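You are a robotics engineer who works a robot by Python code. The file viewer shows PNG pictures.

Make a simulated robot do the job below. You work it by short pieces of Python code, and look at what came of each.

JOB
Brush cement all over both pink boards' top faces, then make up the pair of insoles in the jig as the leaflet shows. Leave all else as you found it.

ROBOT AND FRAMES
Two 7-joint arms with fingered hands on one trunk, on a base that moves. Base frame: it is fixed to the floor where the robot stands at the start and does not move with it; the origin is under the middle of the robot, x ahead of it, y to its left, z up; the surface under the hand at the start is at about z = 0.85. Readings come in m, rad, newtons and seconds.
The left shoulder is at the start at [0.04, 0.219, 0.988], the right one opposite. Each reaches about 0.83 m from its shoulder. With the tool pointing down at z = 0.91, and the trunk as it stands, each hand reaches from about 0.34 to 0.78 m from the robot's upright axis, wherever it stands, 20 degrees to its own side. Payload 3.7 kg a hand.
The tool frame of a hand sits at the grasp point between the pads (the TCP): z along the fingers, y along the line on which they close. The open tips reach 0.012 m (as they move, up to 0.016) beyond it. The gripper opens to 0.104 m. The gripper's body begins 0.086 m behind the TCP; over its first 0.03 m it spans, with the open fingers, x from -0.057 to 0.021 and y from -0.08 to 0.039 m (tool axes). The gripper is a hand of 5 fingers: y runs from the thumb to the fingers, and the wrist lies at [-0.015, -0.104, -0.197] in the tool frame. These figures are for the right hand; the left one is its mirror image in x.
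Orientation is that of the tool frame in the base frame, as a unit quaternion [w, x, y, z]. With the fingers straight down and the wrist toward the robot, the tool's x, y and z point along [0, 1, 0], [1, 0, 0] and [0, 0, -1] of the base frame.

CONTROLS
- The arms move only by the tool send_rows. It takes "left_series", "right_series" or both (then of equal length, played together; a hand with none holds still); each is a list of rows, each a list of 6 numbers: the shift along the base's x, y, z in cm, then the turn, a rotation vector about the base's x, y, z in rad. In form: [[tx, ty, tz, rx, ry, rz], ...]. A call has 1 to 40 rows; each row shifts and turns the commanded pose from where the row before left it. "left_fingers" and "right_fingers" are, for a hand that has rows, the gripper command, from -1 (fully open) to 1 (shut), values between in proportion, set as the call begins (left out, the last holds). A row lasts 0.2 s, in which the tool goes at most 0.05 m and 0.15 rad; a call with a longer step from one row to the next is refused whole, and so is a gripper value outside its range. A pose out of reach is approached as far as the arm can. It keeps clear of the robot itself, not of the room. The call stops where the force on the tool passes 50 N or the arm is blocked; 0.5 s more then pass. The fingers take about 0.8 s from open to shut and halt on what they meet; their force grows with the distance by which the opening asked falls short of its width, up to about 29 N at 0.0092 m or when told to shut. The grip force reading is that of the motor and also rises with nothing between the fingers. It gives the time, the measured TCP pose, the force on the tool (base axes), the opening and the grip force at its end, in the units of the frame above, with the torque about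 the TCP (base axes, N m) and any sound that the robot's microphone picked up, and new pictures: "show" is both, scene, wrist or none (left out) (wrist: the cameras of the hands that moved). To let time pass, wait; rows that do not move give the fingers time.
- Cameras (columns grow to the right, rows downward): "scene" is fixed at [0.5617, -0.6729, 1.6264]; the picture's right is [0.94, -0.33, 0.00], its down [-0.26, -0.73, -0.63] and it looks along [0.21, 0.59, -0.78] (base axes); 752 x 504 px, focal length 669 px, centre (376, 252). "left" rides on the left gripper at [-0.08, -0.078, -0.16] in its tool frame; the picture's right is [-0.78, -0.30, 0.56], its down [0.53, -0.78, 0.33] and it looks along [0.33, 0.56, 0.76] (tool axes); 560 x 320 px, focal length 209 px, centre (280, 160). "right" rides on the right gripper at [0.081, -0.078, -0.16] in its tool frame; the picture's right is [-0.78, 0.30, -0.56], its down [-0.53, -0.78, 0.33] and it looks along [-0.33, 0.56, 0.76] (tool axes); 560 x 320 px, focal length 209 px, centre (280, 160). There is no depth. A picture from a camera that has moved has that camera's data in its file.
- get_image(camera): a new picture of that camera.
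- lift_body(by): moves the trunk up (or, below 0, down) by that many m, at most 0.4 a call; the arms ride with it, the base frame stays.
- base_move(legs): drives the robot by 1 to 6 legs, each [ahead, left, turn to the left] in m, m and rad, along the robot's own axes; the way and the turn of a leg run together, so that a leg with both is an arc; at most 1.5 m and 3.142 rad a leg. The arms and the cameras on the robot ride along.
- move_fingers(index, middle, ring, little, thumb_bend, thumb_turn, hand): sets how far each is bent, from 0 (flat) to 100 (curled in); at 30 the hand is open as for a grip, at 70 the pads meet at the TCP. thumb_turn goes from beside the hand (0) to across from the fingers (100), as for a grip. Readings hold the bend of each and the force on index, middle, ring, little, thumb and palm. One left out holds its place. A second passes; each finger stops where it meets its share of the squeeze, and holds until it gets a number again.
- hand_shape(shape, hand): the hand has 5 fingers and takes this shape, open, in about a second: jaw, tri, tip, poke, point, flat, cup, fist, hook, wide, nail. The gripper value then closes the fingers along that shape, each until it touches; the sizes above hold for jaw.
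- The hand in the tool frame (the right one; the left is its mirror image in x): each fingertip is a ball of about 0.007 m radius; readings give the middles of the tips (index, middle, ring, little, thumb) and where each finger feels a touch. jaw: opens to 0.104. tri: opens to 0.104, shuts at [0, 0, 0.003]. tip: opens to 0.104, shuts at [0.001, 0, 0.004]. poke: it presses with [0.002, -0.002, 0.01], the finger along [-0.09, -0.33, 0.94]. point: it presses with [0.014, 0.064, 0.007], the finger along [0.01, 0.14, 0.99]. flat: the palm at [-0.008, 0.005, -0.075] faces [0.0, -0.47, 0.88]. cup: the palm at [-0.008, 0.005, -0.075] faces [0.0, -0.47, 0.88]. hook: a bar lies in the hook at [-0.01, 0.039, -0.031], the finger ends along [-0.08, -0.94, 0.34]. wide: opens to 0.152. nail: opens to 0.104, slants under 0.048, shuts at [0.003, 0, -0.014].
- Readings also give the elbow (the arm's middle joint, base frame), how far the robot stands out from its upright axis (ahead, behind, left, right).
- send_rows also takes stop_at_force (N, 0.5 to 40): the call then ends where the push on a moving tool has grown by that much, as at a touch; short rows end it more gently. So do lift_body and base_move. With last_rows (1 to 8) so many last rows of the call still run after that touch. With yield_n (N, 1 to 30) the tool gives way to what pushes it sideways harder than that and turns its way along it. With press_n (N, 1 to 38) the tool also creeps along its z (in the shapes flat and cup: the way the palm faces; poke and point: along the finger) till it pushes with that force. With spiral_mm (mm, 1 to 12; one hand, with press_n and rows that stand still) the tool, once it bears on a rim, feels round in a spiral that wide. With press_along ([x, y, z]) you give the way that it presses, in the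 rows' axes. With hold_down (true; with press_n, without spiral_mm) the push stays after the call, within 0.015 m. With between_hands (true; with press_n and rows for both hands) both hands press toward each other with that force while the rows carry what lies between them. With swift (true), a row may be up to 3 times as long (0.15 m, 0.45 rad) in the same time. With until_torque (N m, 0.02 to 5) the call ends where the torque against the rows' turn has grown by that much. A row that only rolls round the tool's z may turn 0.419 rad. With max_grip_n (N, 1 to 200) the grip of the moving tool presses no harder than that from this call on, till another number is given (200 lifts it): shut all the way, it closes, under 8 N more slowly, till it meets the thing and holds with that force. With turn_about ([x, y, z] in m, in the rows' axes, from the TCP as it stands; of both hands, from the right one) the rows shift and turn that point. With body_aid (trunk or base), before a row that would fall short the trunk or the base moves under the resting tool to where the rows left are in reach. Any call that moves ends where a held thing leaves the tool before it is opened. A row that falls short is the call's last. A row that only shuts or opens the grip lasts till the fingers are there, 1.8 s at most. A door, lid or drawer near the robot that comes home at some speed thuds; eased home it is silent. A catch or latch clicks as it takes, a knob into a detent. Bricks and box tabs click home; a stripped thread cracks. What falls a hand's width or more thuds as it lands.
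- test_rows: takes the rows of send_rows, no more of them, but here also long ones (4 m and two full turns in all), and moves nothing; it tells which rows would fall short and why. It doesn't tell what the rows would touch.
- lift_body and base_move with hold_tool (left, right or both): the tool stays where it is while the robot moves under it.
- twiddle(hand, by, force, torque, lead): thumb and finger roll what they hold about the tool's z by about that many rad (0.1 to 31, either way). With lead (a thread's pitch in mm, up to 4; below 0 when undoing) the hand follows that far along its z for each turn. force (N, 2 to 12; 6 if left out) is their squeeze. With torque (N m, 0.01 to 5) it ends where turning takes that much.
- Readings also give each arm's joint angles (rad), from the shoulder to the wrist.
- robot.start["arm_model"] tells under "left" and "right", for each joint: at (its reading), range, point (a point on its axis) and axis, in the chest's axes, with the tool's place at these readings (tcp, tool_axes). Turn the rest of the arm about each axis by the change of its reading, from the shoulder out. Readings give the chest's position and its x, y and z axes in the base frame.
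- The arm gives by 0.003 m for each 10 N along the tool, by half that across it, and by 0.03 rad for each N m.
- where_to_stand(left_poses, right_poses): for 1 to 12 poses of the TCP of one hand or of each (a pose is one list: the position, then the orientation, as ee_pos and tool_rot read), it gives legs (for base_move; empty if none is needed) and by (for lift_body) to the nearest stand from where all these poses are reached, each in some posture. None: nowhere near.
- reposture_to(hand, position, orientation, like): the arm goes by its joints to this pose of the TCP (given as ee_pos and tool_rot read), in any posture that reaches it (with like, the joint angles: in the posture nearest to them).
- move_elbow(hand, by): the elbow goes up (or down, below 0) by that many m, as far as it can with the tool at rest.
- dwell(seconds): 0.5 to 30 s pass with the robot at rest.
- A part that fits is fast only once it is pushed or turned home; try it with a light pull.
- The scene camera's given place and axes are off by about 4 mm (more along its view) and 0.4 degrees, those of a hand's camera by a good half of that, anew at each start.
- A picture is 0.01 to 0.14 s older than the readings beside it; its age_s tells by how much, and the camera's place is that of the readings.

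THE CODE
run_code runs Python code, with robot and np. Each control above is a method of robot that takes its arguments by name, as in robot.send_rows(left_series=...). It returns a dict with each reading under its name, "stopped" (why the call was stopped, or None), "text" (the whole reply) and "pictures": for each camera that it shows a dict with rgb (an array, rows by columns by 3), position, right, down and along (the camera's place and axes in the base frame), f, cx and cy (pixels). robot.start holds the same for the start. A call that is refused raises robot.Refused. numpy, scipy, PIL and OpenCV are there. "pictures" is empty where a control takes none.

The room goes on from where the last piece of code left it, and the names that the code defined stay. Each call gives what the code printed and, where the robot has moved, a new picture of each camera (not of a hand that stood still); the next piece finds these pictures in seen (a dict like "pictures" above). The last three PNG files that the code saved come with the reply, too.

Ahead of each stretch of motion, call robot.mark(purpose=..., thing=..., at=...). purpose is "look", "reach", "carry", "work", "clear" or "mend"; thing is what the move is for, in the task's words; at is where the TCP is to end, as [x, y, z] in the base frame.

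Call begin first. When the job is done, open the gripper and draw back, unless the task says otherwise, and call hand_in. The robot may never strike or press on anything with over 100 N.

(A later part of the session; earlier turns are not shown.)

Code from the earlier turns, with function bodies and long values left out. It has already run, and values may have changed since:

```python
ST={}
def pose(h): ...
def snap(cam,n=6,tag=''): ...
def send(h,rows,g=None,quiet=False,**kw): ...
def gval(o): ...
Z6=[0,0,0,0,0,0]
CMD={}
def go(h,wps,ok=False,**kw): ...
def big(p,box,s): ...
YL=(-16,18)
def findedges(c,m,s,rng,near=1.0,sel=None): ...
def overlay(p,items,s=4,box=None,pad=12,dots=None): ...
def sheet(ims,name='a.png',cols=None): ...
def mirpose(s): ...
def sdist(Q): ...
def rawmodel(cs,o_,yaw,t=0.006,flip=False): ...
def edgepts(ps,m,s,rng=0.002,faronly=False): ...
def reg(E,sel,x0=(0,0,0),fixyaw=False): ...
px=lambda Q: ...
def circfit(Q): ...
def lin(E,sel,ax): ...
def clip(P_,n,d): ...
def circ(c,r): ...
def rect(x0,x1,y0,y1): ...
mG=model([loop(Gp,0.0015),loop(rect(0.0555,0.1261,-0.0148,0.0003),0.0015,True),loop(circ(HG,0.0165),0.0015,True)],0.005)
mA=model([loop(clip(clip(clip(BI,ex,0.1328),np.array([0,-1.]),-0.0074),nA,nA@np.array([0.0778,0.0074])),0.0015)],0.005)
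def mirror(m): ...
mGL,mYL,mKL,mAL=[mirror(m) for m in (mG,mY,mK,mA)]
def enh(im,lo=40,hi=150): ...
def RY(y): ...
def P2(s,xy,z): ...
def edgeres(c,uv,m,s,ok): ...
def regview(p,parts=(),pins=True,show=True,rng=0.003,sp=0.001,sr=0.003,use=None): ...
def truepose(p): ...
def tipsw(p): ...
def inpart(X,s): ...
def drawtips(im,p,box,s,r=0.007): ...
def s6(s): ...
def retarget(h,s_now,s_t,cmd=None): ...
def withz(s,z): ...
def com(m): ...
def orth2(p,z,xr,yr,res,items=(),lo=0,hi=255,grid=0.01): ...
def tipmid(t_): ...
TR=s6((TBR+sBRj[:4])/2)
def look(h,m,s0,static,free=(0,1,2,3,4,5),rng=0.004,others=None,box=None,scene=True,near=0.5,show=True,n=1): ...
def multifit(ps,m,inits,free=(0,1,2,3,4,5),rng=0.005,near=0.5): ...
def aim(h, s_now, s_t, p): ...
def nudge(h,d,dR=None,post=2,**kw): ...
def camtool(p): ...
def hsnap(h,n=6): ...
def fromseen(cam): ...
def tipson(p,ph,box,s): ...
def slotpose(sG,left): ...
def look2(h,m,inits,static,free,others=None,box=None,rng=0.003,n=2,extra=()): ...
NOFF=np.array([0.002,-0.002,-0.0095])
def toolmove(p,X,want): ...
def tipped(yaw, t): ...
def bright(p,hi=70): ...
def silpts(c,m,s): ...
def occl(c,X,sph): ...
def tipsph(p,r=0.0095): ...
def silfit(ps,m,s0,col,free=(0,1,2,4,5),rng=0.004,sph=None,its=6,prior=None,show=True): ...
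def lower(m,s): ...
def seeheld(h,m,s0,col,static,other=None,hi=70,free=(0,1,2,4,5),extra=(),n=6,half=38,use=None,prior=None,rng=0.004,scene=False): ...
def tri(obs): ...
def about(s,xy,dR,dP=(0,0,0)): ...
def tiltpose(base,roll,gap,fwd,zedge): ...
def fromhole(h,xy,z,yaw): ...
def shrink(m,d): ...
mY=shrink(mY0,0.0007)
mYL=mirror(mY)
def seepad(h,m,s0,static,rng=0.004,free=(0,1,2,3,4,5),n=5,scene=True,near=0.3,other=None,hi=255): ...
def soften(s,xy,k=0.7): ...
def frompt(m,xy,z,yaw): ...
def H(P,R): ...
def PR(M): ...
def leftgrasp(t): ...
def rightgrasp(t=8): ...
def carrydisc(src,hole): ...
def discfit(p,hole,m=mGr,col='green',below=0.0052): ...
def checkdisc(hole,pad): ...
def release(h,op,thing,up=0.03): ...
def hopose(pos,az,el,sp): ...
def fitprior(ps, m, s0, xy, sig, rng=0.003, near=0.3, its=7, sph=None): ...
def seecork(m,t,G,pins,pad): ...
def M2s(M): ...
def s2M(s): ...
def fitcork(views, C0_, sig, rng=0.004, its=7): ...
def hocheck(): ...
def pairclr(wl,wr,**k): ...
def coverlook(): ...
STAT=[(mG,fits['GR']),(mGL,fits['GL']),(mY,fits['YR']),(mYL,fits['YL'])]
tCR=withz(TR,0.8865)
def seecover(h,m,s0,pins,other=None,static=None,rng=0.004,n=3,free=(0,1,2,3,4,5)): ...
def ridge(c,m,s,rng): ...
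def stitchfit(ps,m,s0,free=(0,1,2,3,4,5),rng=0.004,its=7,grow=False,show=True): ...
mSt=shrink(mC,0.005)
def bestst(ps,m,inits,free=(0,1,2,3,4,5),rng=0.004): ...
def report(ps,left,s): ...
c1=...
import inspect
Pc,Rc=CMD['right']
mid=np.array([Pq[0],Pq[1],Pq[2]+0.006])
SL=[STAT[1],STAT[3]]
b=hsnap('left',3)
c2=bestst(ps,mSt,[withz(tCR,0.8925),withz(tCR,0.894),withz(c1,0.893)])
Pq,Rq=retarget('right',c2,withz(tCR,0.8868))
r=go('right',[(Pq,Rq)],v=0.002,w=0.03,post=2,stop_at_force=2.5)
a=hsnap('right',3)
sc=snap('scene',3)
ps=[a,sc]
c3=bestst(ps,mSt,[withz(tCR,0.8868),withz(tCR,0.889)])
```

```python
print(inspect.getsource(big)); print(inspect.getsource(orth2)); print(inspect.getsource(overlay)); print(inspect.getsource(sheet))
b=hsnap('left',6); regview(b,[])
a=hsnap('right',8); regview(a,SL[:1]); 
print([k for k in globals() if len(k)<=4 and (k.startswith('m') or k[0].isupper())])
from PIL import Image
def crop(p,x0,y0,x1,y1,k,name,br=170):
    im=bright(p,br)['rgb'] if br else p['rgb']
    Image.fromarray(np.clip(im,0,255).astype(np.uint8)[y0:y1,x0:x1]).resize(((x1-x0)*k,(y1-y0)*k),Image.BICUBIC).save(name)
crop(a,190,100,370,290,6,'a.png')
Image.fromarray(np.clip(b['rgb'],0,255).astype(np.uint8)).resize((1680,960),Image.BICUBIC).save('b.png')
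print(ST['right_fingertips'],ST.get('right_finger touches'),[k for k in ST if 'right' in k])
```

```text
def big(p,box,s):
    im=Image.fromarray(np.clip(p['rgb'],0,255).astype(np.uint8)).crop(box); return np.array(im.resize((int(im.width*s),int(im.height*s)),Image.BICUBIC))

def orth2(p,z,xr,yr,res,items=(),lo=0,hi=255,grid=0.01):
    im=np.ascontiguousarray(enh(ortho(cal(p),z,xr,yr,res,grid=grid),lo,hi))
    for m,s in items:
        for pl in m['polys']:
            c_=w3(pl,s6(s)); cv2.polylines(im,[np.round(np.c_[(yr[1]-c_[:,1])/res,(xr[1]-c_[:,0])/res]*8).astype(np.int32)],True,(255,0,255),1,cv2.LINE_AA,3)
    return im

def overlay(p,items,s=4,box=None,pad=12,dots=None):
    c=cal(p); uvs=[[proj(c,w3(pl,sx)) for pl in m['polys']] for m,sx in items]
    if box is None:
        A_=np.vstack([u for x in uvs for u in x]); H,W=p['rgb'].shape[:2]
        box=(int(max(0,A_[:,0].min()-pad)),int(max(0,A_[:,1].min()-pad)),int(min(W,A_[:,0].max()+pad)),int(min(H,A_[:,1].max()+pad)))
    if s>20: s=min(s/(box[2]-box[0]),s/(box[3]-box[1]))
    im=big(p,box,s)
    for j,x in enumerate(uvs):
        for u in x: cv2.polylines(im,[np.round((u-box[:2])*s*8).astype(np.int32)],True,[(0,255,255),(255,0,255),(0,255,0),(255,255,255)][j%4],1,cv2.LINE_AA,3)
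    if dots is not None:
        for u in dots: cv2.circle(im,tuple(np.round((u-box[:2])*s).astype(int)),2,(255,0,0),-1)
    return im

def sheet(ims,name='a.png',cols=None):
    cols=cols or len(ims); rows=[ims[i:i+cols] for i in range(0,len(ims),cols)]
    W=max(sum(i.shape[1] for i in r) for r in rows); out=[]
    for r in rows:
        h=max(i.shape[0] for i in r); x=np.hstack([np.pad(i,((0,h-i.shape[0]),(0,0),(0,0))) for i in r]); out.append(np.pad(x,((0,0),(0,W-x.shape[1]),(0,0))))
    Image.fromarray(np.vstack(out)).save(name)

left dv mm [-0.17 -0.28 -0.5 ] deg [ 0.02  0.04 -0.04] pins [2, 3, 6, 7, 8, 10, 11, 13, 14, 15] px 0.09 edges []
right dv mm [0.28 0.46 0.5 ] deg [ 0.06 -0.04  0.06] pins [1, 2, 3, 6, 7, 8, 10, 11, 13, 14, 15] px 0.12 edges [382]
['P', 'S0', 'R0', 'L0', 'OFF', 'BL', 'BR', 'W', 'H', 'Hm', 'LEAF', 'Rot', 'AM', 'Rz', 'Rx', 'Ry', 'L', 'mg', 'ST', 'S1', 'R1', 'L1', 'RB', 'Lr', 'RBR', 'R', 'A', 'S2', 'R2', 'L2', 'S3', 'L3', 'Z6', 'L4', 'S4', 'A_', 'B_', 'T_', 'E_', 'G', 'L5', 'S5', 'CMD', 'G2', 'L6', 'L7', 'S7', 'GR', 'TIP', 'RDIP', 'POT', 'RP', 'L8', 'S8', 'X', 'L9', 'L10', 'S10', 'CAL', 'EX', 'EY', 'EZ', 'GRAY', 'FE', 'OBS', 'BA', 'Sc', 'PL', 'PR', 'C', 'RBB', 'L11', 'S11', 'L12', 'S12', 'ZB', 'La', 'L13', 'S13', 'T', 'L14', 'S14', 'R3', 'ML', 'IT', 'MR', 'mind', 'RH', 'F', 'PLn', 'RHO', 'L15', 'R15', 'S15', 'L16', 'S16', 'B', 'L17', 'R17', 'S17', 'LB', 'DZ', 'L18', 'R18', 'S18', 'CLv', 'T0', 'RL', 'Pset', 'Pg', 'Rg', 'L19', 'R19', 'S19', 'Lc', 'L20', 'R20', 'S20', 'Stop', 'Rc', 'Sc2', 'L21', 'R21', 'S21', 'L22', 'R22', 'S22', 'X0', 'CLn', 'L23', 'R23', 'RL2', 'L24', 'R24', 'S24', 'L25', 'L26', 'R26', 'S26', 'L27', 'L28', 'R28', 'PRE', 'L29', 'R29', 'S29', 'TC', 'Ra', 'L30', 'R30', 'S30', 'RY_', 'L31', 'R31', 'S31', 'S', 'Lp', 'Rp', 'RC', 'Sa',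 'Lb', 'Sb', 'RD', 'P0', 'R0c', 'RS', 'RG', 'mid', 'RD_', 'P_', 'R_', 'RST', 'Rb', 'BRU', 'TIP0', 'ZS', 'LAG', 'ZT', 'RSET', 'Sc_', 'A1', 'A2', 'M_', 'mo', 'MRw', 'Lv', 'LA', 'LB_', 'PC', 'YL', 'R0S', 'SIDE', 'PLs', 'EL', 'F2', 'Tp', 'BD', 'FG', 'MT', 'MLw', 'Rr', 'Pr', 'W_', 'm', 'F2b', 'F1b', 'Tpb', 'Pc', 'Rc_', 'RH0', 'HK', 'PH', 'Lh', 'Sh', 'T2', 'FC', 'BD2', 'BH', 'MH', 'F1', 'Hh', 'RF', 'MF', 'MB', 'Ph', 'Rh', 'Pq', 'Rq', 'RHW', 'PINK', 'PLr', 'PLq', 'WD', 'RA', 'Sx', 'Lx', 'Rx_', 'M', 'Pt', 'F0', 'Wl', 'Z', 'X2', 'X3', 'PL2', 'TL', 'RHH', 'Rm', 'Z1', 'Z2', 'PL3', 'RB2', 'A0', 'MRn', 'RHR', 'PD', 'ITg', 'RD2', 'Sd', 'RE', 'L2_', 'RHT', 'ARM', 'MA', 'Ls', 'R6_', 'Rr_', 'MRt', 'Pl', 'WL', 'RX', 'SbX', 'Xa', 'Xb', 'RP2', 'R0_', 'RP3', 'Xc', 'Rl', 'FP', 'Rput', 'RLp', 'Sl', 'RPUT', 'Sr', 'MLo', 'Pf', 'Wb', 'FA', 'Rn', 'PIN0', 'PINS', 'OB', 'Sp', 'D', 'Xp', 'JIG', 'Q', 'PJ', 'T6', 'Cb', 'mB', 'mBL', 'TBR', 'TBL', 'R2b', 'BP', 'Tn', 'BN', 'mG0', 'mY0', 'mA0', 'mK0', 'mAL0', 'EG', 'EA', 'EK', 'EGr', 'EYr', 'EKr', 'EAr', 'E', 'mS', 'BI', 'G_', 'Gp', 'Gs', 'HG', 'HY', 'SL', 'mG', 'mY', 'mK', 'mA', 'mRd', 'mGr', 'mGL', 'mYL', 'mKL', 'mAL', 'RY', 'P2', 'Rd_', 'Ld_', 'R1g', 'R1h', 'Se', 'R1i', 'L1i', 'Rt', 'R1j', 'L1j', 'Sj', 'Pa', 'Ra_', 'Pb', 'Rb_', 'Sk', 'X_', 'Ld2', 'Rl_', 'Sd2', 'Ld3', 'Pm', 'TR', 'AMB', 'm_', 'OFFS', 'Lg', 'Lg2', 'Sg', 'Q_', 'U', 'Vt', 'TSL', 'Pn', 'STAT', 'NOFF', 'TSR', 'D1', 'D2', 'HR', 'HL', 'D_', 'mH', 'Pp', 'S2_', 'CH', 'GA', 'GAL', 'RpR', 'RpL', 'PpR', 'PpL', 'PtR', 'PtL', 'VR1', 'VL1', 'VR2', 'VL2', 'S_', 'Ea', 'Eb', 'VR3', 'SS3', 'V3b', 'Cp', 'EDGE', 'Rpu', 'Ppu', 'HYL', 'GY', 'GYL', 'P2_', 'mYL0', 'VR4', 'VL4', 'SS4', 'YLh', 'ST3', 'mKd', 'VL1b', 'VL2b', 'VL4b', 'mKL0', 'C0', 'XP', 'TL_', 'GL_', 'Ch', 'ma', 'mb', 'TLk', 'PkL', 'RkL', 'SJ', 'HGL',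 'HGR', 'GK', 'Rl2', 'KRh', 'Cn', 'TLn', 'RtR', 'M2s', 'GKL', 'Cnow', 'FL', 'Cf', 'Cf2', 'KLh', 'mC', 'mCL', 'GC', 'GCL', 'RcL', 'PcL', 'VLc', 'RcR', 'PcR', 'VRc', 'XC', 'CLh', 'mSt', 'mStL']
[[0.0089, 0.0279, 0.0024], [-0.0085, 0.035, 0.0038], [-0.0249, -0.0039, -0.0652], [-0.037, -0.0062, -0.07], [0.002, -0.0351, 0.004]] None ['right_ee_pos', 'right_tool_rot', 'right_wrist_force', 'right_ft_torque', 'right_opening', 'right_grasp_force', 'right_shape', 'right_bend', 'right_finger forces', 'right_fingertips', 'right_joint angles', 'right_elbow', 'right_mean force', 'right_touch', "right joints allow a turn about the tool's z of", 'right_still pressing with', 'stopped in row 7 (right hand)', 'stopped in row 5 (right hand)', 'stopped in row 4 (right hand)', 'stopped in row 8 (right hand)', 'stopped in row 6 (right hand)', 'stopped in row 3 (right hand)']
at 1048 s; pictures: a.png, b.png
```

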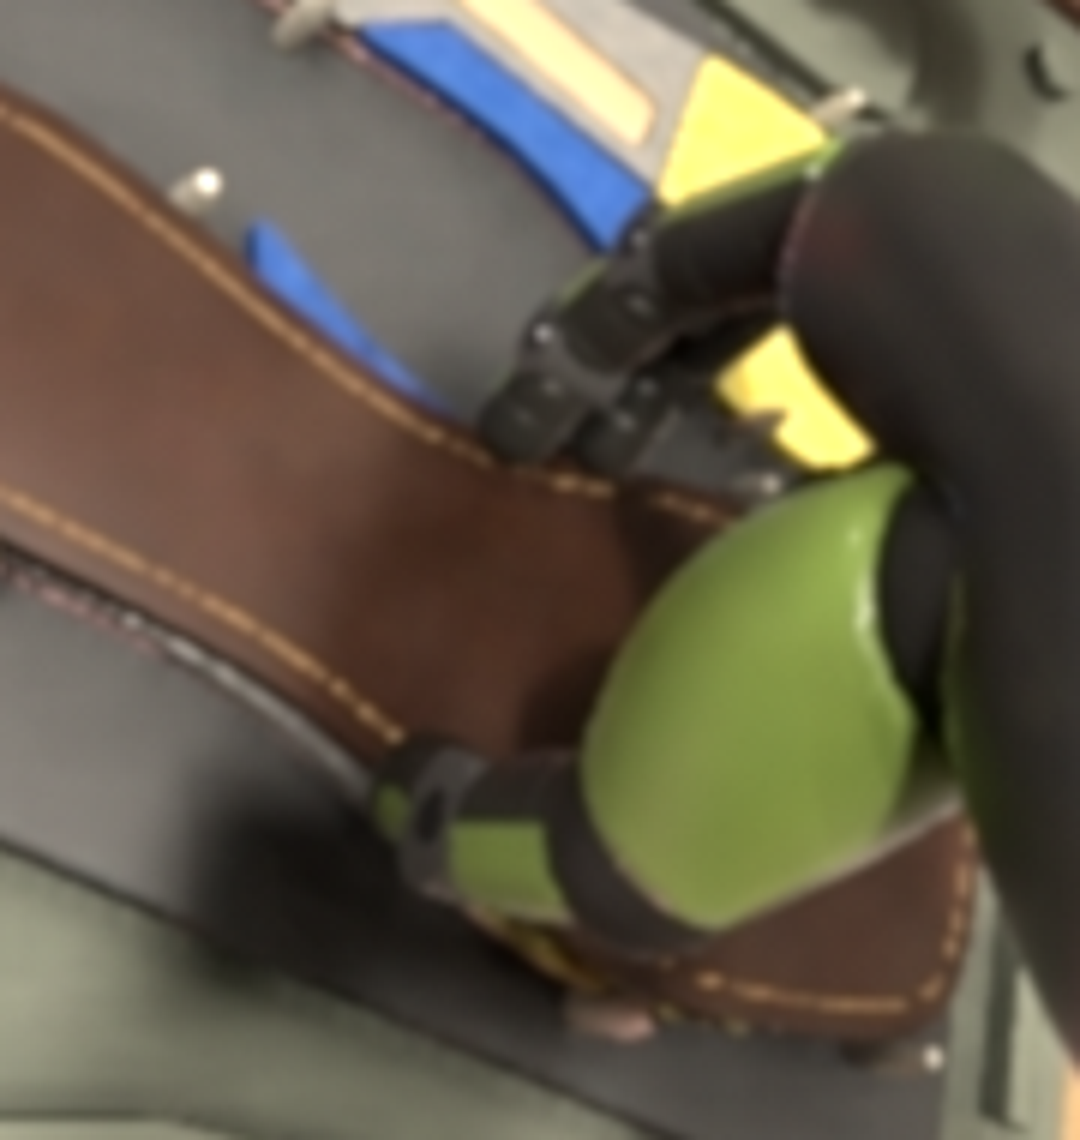

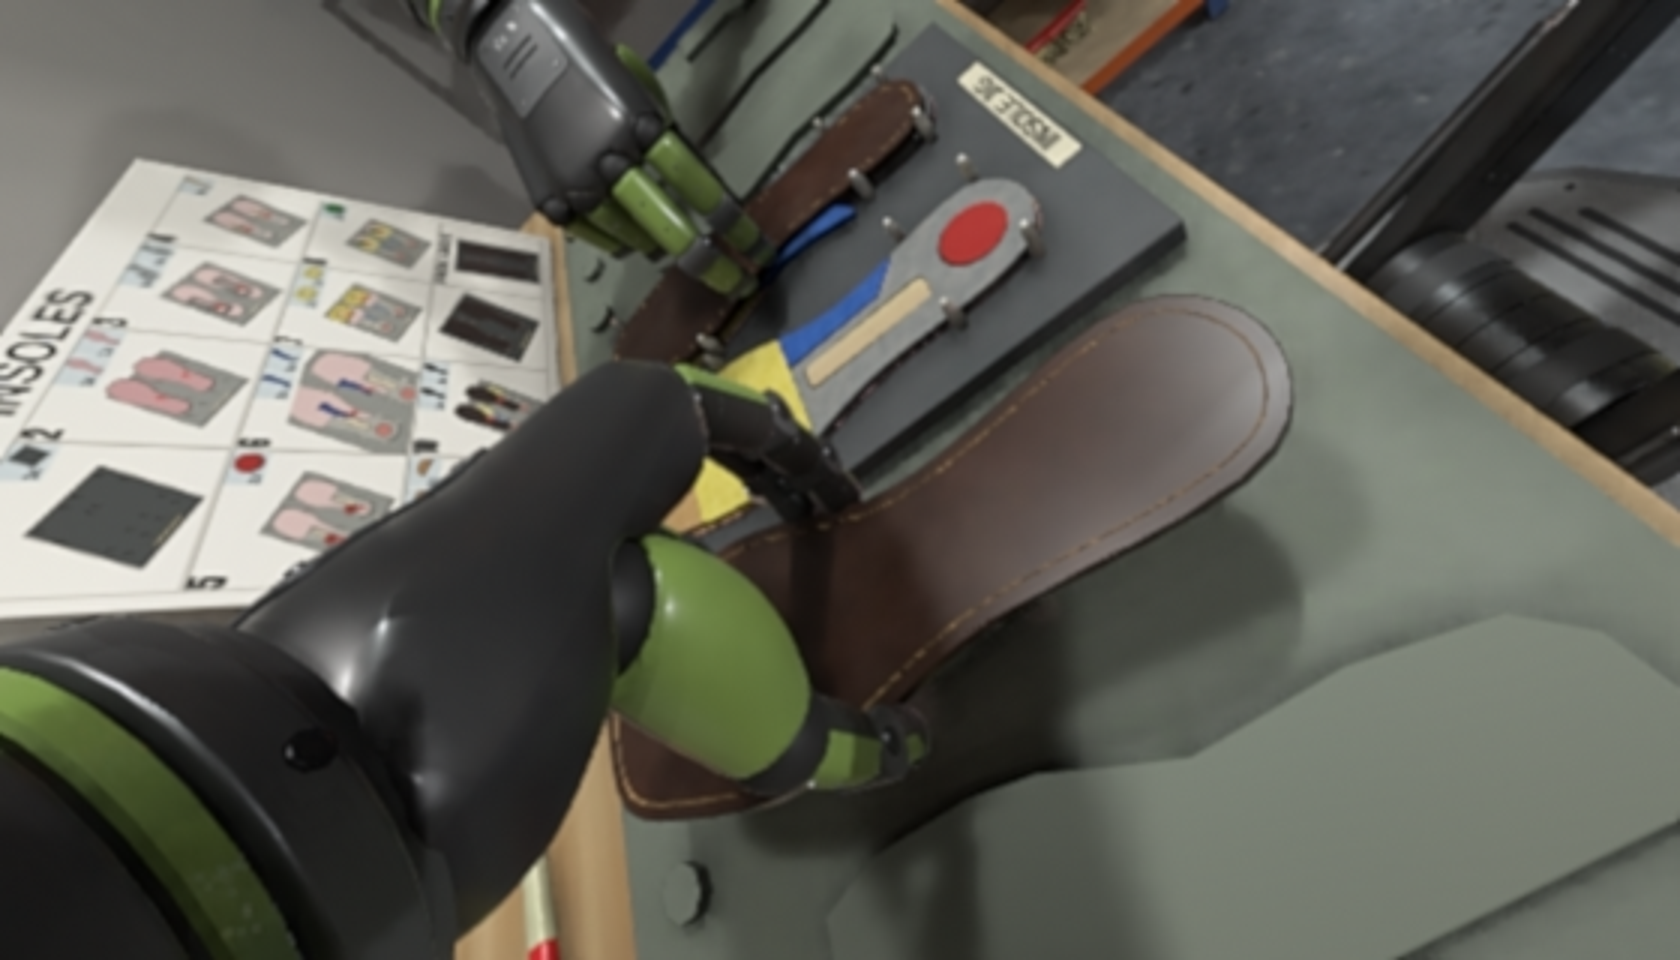

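```python
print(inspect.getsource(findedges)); 
for n in ['mA','mG','mY','mB','mC','mS','mK']:
    m=globals()[n]; print(n,{k:(np.shape(v) if hasattr(v,'__len__') and k!='polys' else (len(v) if k=='polys' else v)) for k,v in m.items()}, np.round(m['polys'][0].min(0),4),np.round(m['polys'][0].max(0),4))
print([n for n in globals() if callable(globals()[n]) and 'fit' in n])
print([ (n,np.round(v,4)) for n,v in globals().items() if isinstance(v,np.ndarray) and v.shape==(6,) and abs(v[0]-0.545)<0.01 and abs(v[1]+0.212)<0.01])
items=[(mG,STAT[0][1]),(mY,STAT[2][1]),(mA,withz(TR,0.8808))]
xr=(0.58,0.72); yr=(-0.25,-0.15)
sheet([orth2(a,0.8808,xr,yr,0.0002,items,hi=200),orth2(b,0.8808,xr,yr,0.0002,items,hi=200),orth2(snap('scene',6),0.8808,xr,yr,0.0002,items,hi=200)])
```

```text
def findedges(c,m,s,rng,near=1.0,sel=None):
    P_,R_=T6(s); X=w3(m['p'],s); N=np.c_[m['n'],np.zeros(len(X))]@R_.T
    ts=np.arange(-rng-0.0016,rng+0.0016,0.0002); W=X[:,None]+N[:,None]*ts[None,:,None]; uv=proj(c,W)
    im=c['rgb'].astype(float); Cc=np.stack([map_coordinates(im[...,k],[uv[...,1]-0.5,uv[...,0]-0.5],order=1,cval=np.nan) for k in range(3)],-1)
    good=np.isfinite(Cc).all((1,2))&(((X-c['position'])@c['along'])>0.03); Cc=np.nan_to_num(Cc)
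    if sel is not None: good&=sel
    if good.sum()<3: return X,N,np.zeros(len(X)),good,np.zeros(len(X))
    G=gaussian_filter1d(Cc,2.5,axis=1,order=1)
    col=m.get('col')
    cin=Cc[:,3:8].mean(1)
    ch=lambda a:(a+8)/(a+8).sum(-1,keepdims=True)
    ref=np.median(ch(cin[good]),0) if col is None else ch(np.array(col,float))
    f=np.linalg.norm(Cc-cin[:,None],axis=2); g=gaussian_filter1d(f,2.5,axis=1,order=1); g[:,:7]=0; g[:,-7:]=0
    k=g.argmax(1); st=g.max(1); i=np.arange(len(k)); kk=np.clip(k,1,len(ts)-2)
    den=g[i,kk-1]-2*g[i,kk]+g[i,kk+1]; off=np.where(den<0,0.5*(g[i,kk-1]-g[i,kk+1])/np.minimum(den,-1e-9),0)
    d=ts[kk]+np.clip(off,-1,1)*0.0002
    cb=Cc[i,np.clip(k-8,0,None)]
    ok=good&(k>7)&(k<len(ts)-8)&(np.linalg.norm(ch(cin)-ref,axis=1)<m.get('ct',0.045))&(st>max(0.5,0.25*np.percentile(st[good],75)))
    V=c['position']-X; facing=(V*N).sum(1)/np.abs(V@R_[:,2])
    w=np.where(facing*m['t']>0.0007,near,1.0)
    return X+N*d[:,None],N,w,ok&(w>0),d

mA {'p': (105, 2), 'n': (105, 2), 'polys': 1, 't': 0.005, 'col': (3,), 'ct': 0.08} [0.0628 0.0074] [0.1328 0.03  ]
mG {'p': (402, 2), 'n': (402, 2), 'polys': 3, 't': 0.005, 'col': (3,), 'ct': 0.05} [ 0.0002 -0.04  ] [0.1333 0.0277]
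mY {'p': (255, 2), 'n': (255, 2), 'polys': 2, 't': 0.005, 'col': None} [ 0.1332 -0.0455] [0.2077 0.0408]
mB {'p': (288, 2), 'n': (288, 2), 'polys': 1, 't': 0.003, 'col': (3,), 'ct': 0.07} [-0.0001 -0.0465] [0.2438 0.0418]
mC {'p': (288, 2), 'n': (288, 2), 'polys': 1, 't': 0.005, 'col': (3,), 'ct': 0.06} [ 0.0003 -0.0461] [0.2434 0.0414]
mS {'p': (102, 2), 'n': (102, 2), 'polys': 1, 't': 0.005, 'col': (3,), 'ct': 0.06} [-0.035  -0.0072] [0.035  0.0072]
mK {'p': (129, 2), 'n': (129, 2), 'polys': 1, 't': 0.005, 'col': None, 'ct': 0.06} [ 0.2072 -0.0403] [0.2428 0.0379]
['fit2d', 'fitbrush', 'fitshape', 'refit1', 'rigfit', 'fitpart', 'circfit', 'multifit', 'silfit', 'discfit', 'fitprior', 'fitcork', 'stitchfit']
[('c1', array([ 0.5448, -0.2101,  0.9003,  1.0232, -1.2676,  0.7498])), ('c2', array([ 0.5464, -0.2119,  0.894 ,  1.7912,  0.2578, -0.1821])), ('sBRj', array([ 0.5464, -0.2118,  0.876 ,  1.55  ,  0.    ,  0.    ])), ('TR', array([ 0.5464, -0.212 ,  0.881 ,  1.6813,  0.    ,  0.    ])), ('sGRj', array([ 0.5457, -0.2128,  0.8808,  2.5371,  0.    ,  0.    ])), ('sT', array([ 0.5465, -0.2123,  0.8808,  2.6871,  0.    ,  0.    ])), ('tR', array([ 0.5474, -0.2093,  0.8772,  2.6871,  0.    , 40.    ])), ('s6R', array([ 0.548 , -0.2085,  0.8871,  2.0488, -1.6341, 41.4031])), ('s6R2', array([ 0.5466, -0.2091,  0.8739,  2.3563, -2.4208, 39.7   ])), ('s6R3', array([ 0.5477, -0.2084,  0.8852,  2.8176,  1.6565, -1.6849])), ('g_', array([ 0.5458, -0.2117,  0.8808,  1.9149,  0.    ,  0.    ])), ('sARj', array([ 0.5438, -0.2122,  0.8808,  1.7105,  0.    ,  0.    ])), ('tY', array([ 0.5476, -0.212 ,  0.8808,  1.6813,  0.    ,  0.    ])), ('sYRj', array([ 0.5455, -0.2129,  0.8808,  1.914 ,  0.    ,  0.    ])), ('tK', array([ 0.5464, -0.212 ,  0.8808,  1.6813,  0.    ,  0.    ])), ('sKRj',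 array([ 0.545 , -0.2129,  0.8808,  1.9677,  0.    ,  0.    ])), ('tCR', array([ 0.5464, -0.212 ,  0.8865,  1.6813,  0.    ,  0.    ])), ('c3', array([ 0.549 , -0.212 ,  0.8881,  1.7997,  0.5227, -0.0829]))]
at 1048 s; pictures: a.png
```

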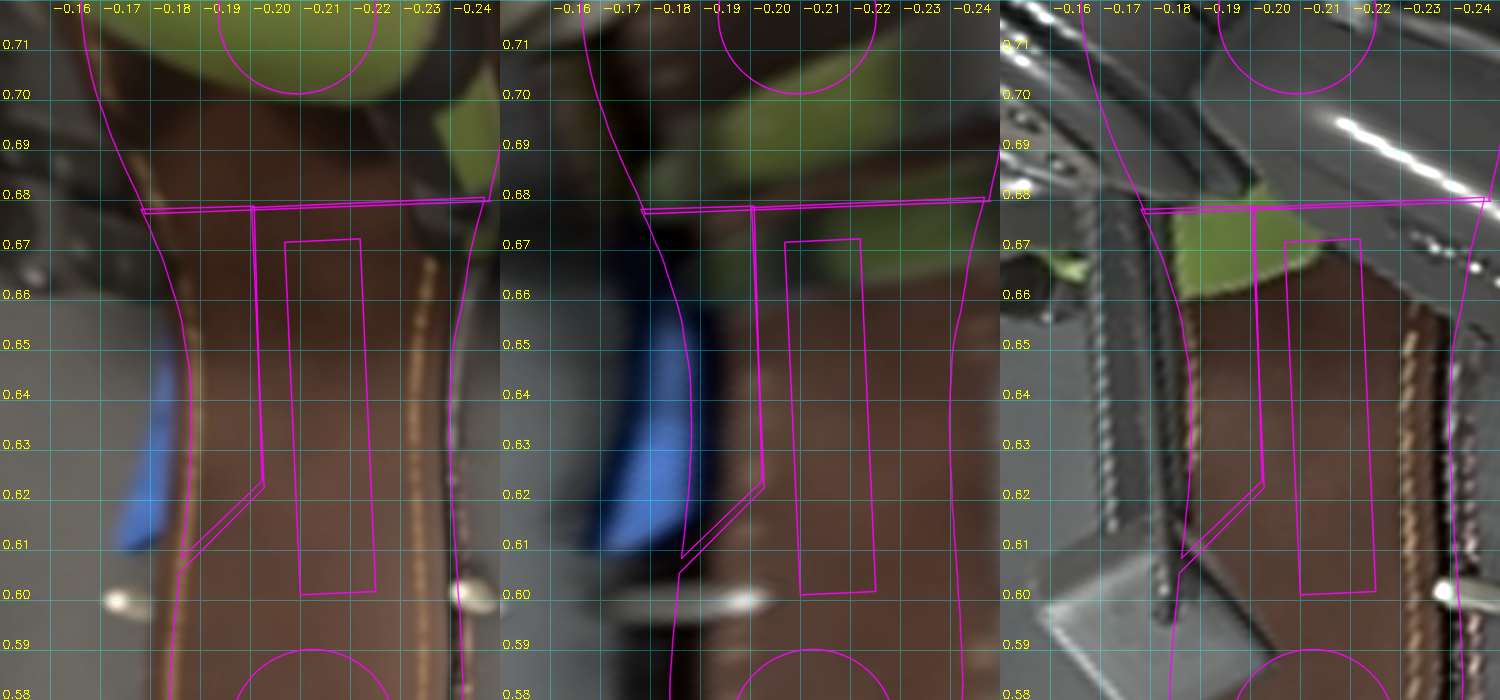

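```python
print('NOFF',NOFF)
print(CMD.get('right'),pose('right'))
```

```text
NOFF [ 0.002  -0.002  -0.0095]
None (array([ 0.6726, -0.2117,  0.8913]), array([[-0.9995, -0.0281,  0.0118],
       [-0.0279,  0.9995,  0.0122],
       [-0.0122,  0.0118, -0.9999]]))
at 1048 s; pictures: none, as the robot has not moved
```

```python
Pc,Rc=pose('right')
robot.mark(purpose='clear',thing='right cover',at=list(Pc+[0,0,0.012]))
rows=[[0,0,0.02,0,0,0],Z6,[0,0,0.08,0,0,0],[0,0,0.3,0,0,0],[0,0,0.5,0,0,0],[0,0,0.3,0,0,0]]
r=send('right',rows,gval(0.086),max_grip_n=200); CMD['right']=(Pc+[0,0,0.012],Rc)
a=hsnap('right',6); regview(a,SL[:1]); b=hsnap('left',6); regview(b,[]); sc=snap('scene',4)
ps=[a,sc,b]
c4=bestst(ps[:2],mSt,[c3,withz(tCR,0.886)]); report(ps[:2],False,c4)
items=[(mG,STAT[0][1]),(mY,STAT[2][1]),(mA,withz(TR,0.8808))]
xr=(0.58,0.72); yr=(-0.25,-0.15)
sheet([orth2(a,0.8808,xr,yr,0.0002,items,hi=200),orth2(b,0.8808,xr,yr,0.0002,items,hi=200)],name='b.png')
print(tipsw(a))
```

```text
t1051.2 stop: None right P[ 0.6741 -0.2125  0.9015] F[-0.1 -0.6 -0.3] open 0.0839 grip 0.1 ff[0.0, 0.0, 0.0, 0.1, 0.1, 0.0] q[ 1.48  0.71 -1.38  1.73  1.89 -1.16 -0.63]
right dv mm [ 0.38  1.57 -0.48] deg [0.17 0.   0.07] pins [1, 2, 3, 6, 7, 8, 10, 11, 13, 14, 15] px 0.10 edges [383]
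left dv mm [ 1.17 -0.55 -0.09] deg [-0.06  0.02 -0.01] pins [2, 3, 6, 7, 10, 11, 13, 14, 15] px 0.15 edges []
stitch [ 0.5488 -0.2117  0.8881  1.7301  0.4534  0.0533] res 0.16 [208, 124] 
gaps mm [3.1 4.  3.8 5.2 3.  3.9 3.4 4.9] z [0.8881 0.887  0.8861] tips [[0.1163, 0.0462, 0.0098], [0.1337, 0.0462, 0.01], [0.1248, -0.0553, 0.0107]]
[[ 0.6637 -0.162   0.897 ]
 [ 0.6811 -0.1615  0.8971]
 [ 0.6981 -0.2188  0.9573]
 [ 0.7097 -0.2195  0.9634]
 [ 0.6754 -0.2632  0.8977]]
at 1051 s; pictures: scene, right, a.png, b.png
```

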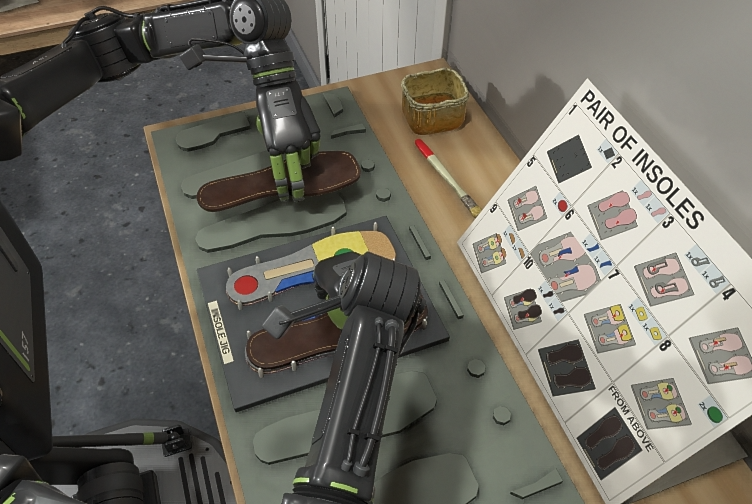

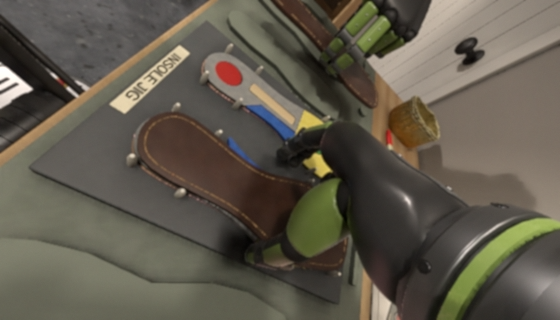

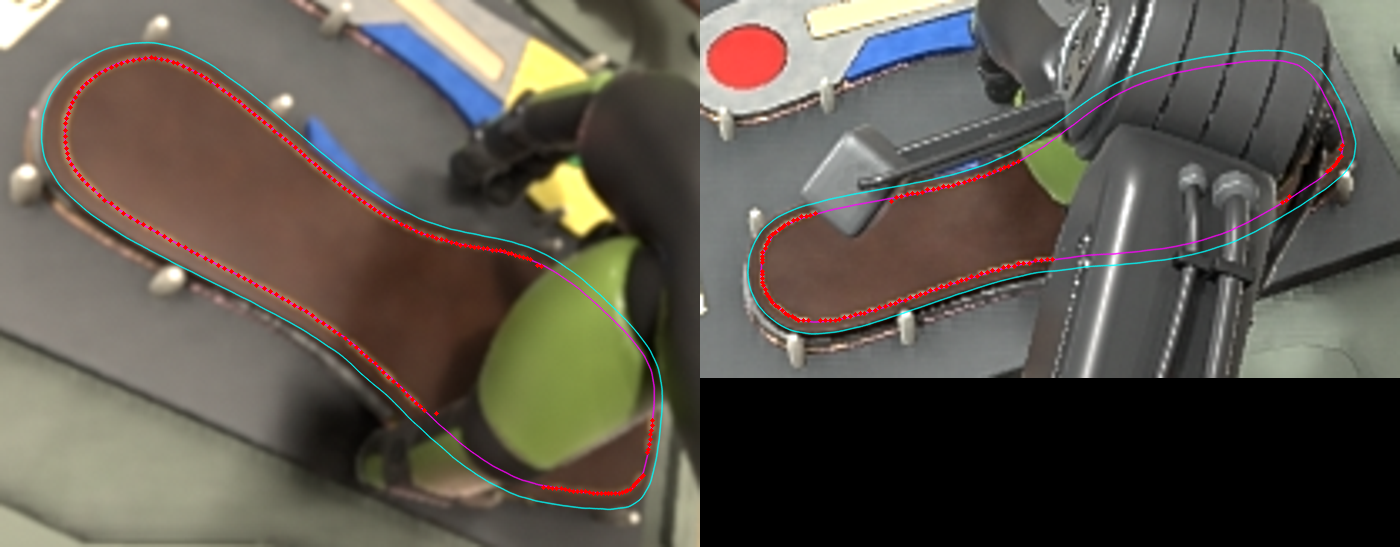

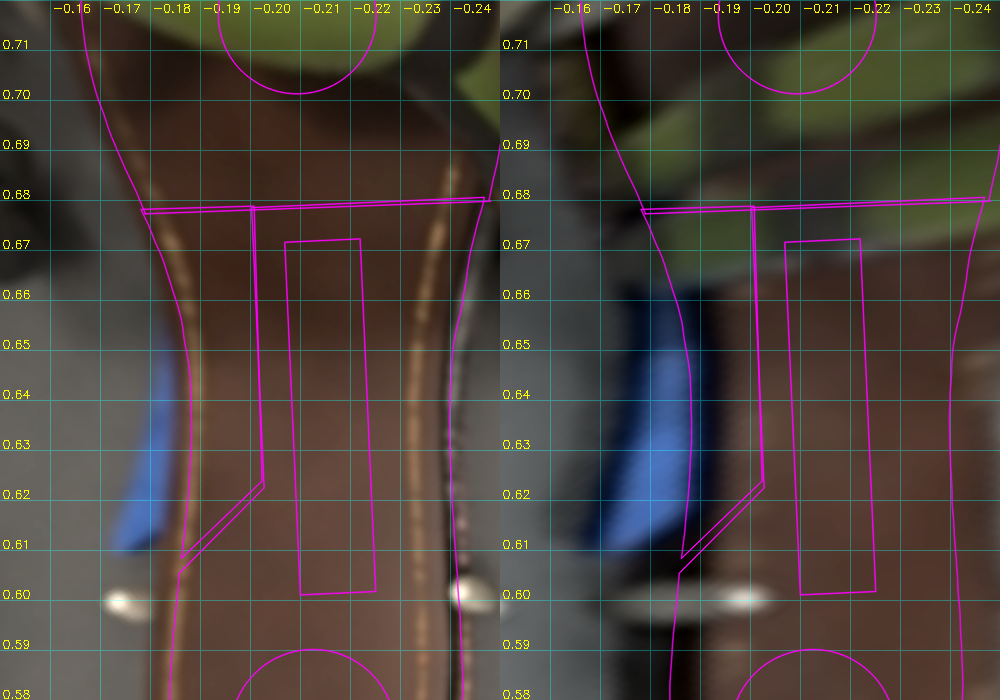

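```python
Tw=tipsw(a); Pc,Rc=CMD['right']
want=np.array([0.632,-0.166,0.8855])
d=want-Tw[0]; print(d)
robot.mark(purpose='mend',thing='right blue arch',at=list(Pc+d))
r=go('right',[(Pc+[d[0]*0.8,d[1]*0.3,d[2]*0.3],Rc),(Pc+d,Rc)],v=0.01,post=2,blend=0.008)
a=hsnap('right',6); regview(a,SL[:1]); b=hsnap('left',6); regview(b,[])
print(tipsw(a))
sheet([orth2(a,0.8808,xr,yr,0.0002,items,hi=200),orth2(b,0.8808,xr,yr,0.0002,items,hi=200)],name='b.png')
crop(a,190,100,370,290,5,'a.png')
```

```text
[-0.0317 -0.004  -0.0115]
t1052.7 stop: None right P[ 0.6424 -0.2169  0.8895] F[-0.4 -0.2  0.8] open 0.0839 grip 0.0 ff[0.1, 0.1, 0.0, 0.0, 0.0, 0.0] q[ 1.46  0.78 -1.38  1.87  1.84 -1.12 -0.56]
right dv mm [-0.31  0.53 -0.7 ] deg [-0.03 -0.03 -0.05] pins [2, 3, 6, 7, 8, 9, 10, 11, 14, 15] px 0.09 edges [333]
left dv mm [ 1.2  -0.64 -0.06] deg [-0.07  0.   -0.02] pins [2, 3, 6, 7, 10, 11, 13, 14, 15] px 0.17 edges []
[[ 0.6324 -0.1659  0.8859]
 [ 0.6498 -0.1653  0.8859]
 [ 0.6668 -0.2225  0.9461]
 [ 0.6784 -0.2233  0.9523]
 [ 0.6441 -0.267   0.8866]]
at 1053 s; pictures: scene, right, b.png, a.png
```

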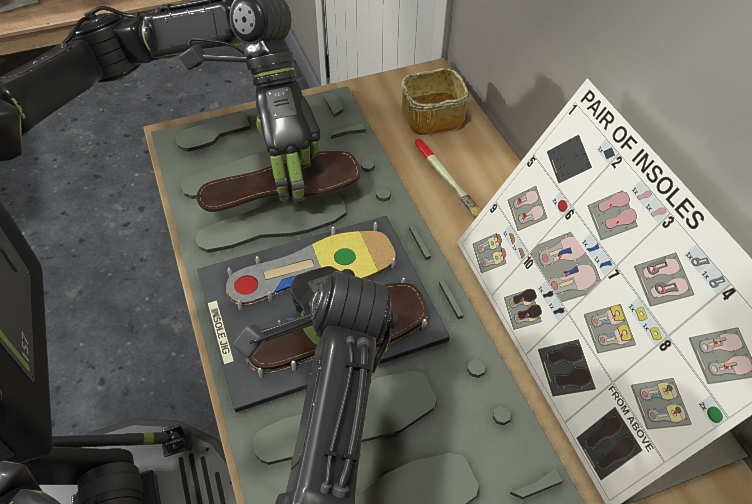

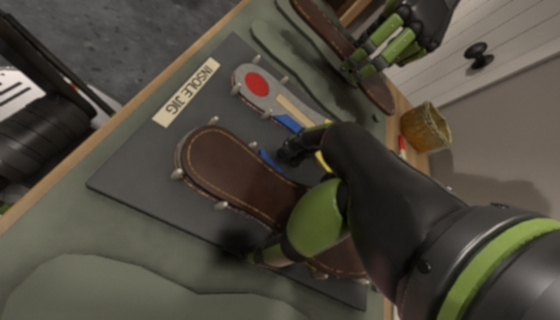

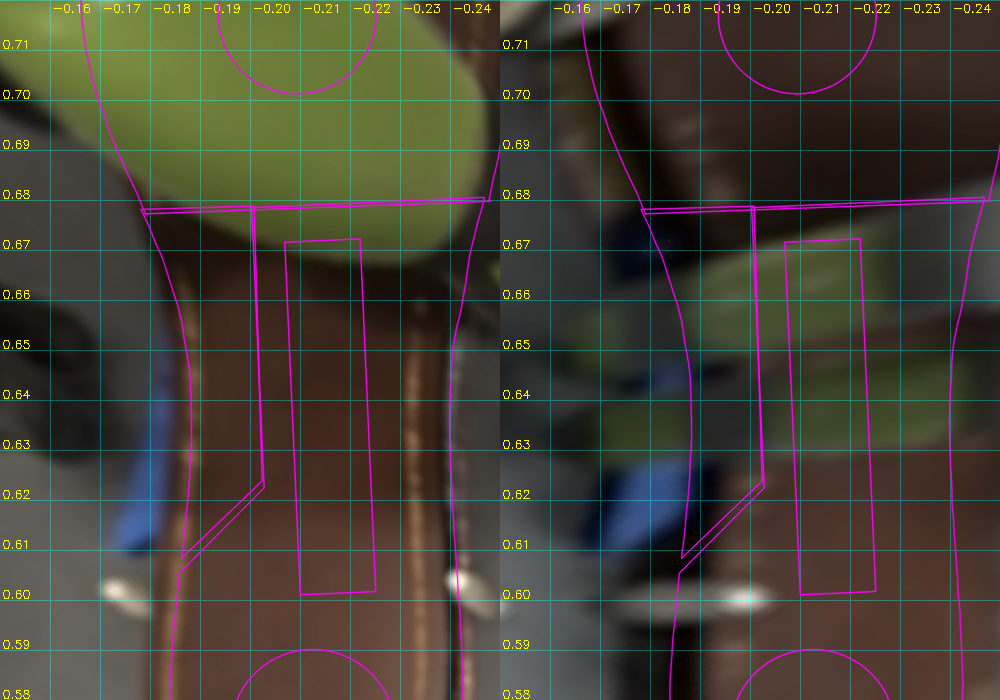

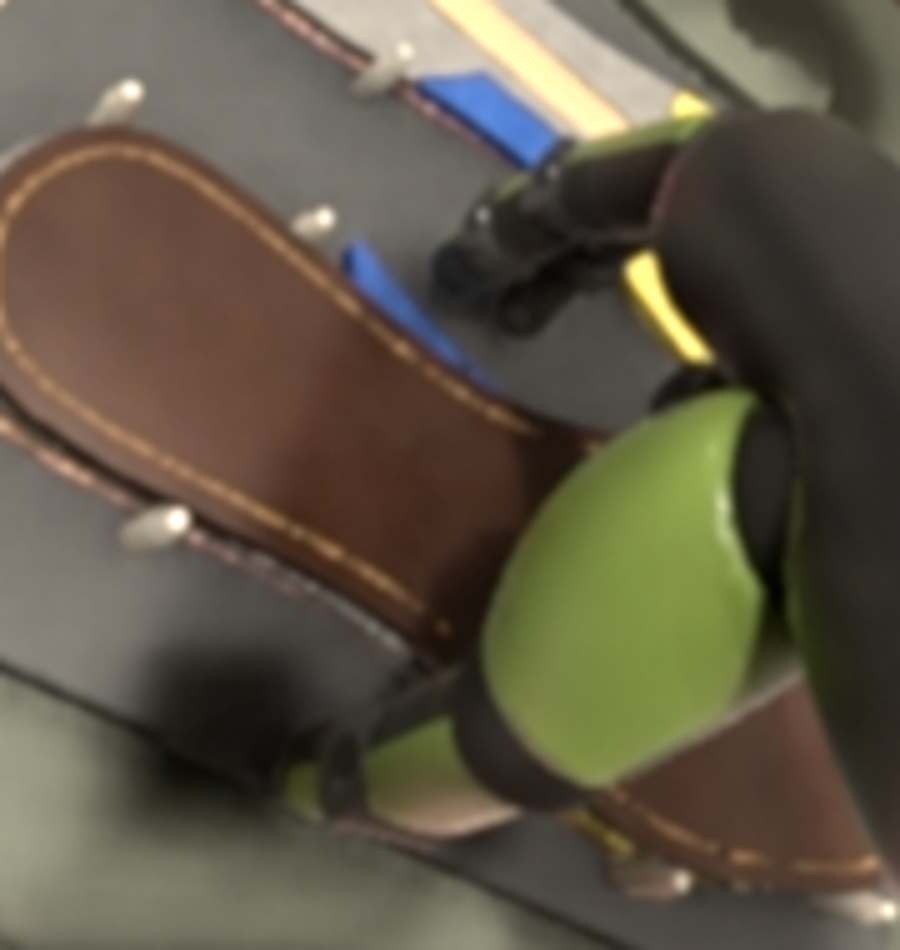

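```python
Pc,Rc=CMD['right']
robot.mark(purpose='mend',thing='right blue arch',at=list(Pc+[0,-0.0125,-0.0014]))
r=go('right',[(Pc+[0,-0.004,-0.0014],Rc),(Pc+[0,-0.0125,-0.0014],Rc)],v=0.0025,post=2,blend=0.002,stop_at_force=4)
a=hsnap('right',6); regview(a,SL[:1]); b=hsnap('left',6); regview(b,[])
print(tipsw(a))
sheet([orth2(a,0.8808,xr,yr,0.0002,items,hi=200),orth2(b,0.8808,xr,yr,0.0002,items,hi=200)],name='b.png')
crop(a,190,100,370,290,5,'a.png')
```

```text
t1054.7 stop: None right P[ 0.6428 -0.2282  0.8875] F[ 0.5 -0.2  0.9] open 0.0839 grip 0.1 ff[0.1, 0.0, 0.0, 0.1, 0.0, 0.0] q[ 1.44  0.81 -1.37  1.88  1.86 -1.13 -0.59]
right dv mm [-0.12  0.7  -0.68] deg [-0.05  0.01  0.07] pins [1, 2, 3, 6, 7, 9, 10, 11, 14, 15] px 0.13 edges [354]
left dv mm [ 1.09 -0.39  0.16] deg [-0.07 -0.08 -0.  ] pins [2, 3, 5, 6, 7, 8, 10, 11, 13, 14, 15] px 0.14 edges []
[[ 0.6319 -0.1779  0.8841]
 [ 0.6493 -0.1773  0.8842]
 [ 0.6663 -0.2345  0.9444]
 [ 0.6783 -0.2348  0.9495]
 [ 0.6437 -0.279   0.8849]]
at 1057 s; pictures: scene, right, b.png, a.png
```

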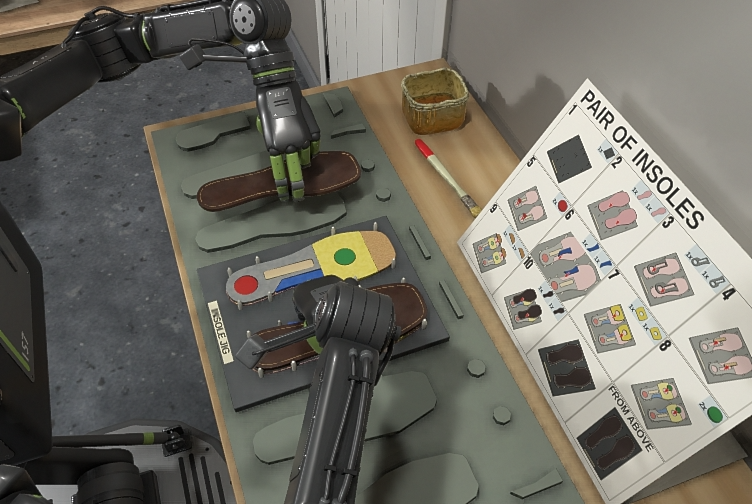

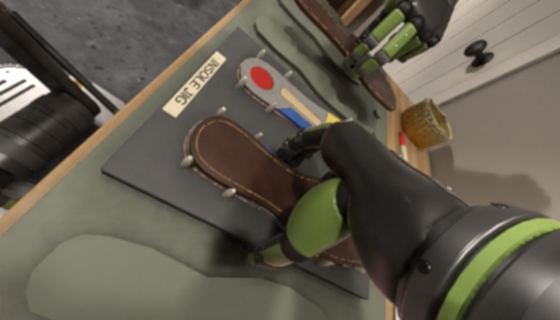

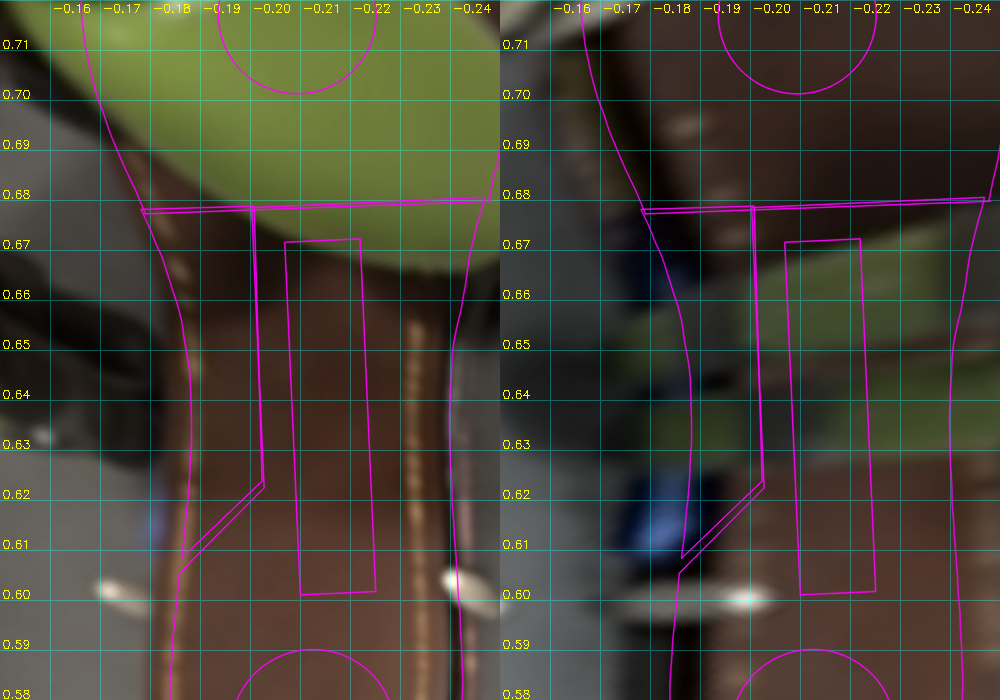

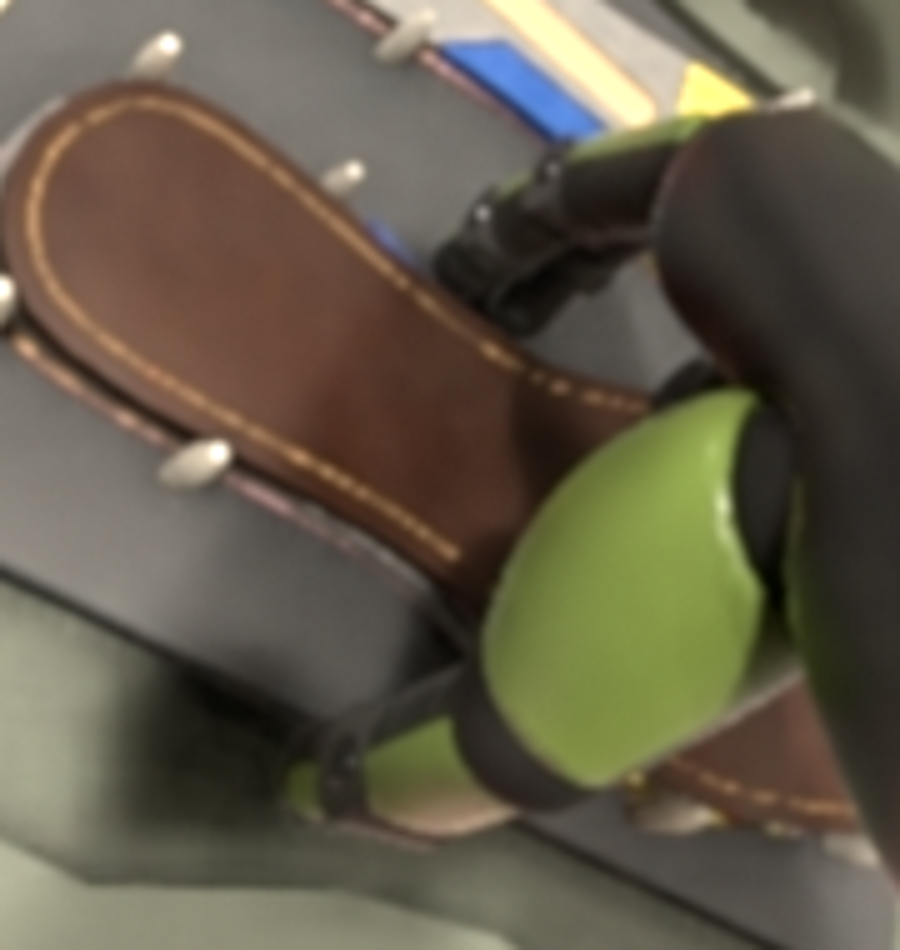

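```python
Pc,Rc=CMD['right']
robot.mark(purpose='mend',thing='right blue arch',at=list(Pc+[0,-0.0038,-0.0008]))
r=go('right',[(Pc+[0,-0.0038,-0.0008],Rc)],v=0.0015,post=2)
a=hsnap('right',6); regview(a,SL[:1]); b=hsnap('left',6); regview(b,[])
print(tipsw(a))
sc=snap('scene',4)
c5=bestst([a,sc],mSt,[c4]); report([a,sc],False,c5)
sheet([orth2(a,0.8808,xr,yr,0.0002,items,hi=200),orth2(b,0.8808,xr,yr,0.0002,items,hi=120)],name='b.png')
crop(a,190,100,370,290,5,'c.png')
```

```text
t1058.1 stop: None right P[ 0.6423 -0.2313  0.8877] F[ 0.3 -0.3  0.4] open 0.0839 grip 0.0 ff[0.0, 0.0, 0.0, 0.0, 0.0, 0.0] q[ 1.44  0.82 -1.37  1.88  1.86 -1.13 -0.6 ]
right dv mm [0.57 0.89 0.47] deg [ 0.09 -0.08  0.12] pins [2, 3, 6, 7, 9, 10, 11, 14, 15] px 0.13 edges [354]
left dv mm [ 1.06 -0.55  0.18] deg [-0.07 -0.07 -0.01] pins [2, 3, 5, 6, 7, 8, 10, 11, 13, 14, 15] px 0.14 edges []
[[ 0.6315 -0.1812  0.8836]
 [ 0.6489 -0.1807  0.8836]
 [ 0.6658 -0.2379  0.9439]
 [ 0.6778 -0.2382  0.9489]
 [ 0.6432 -0.2824  0.8844]]
stitch [ 0.5484 -0.2124  0.8863  1.884  -0.2388  0.4438] res 0.16 [161, 141] 
gaps mm [3.1 3.7 3.2 4.4 3.3 4.2 4.1 5.3] z [0.8863 0.8868 0.8873] tips [[0.0841, 0.0284, -0.0033], [0.1015, 0.0284, -0.0033], [0.0924, -0.073, -0.0017]]
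at 1061 s; pictures: scene, right, a.png, b.png, c.png
```

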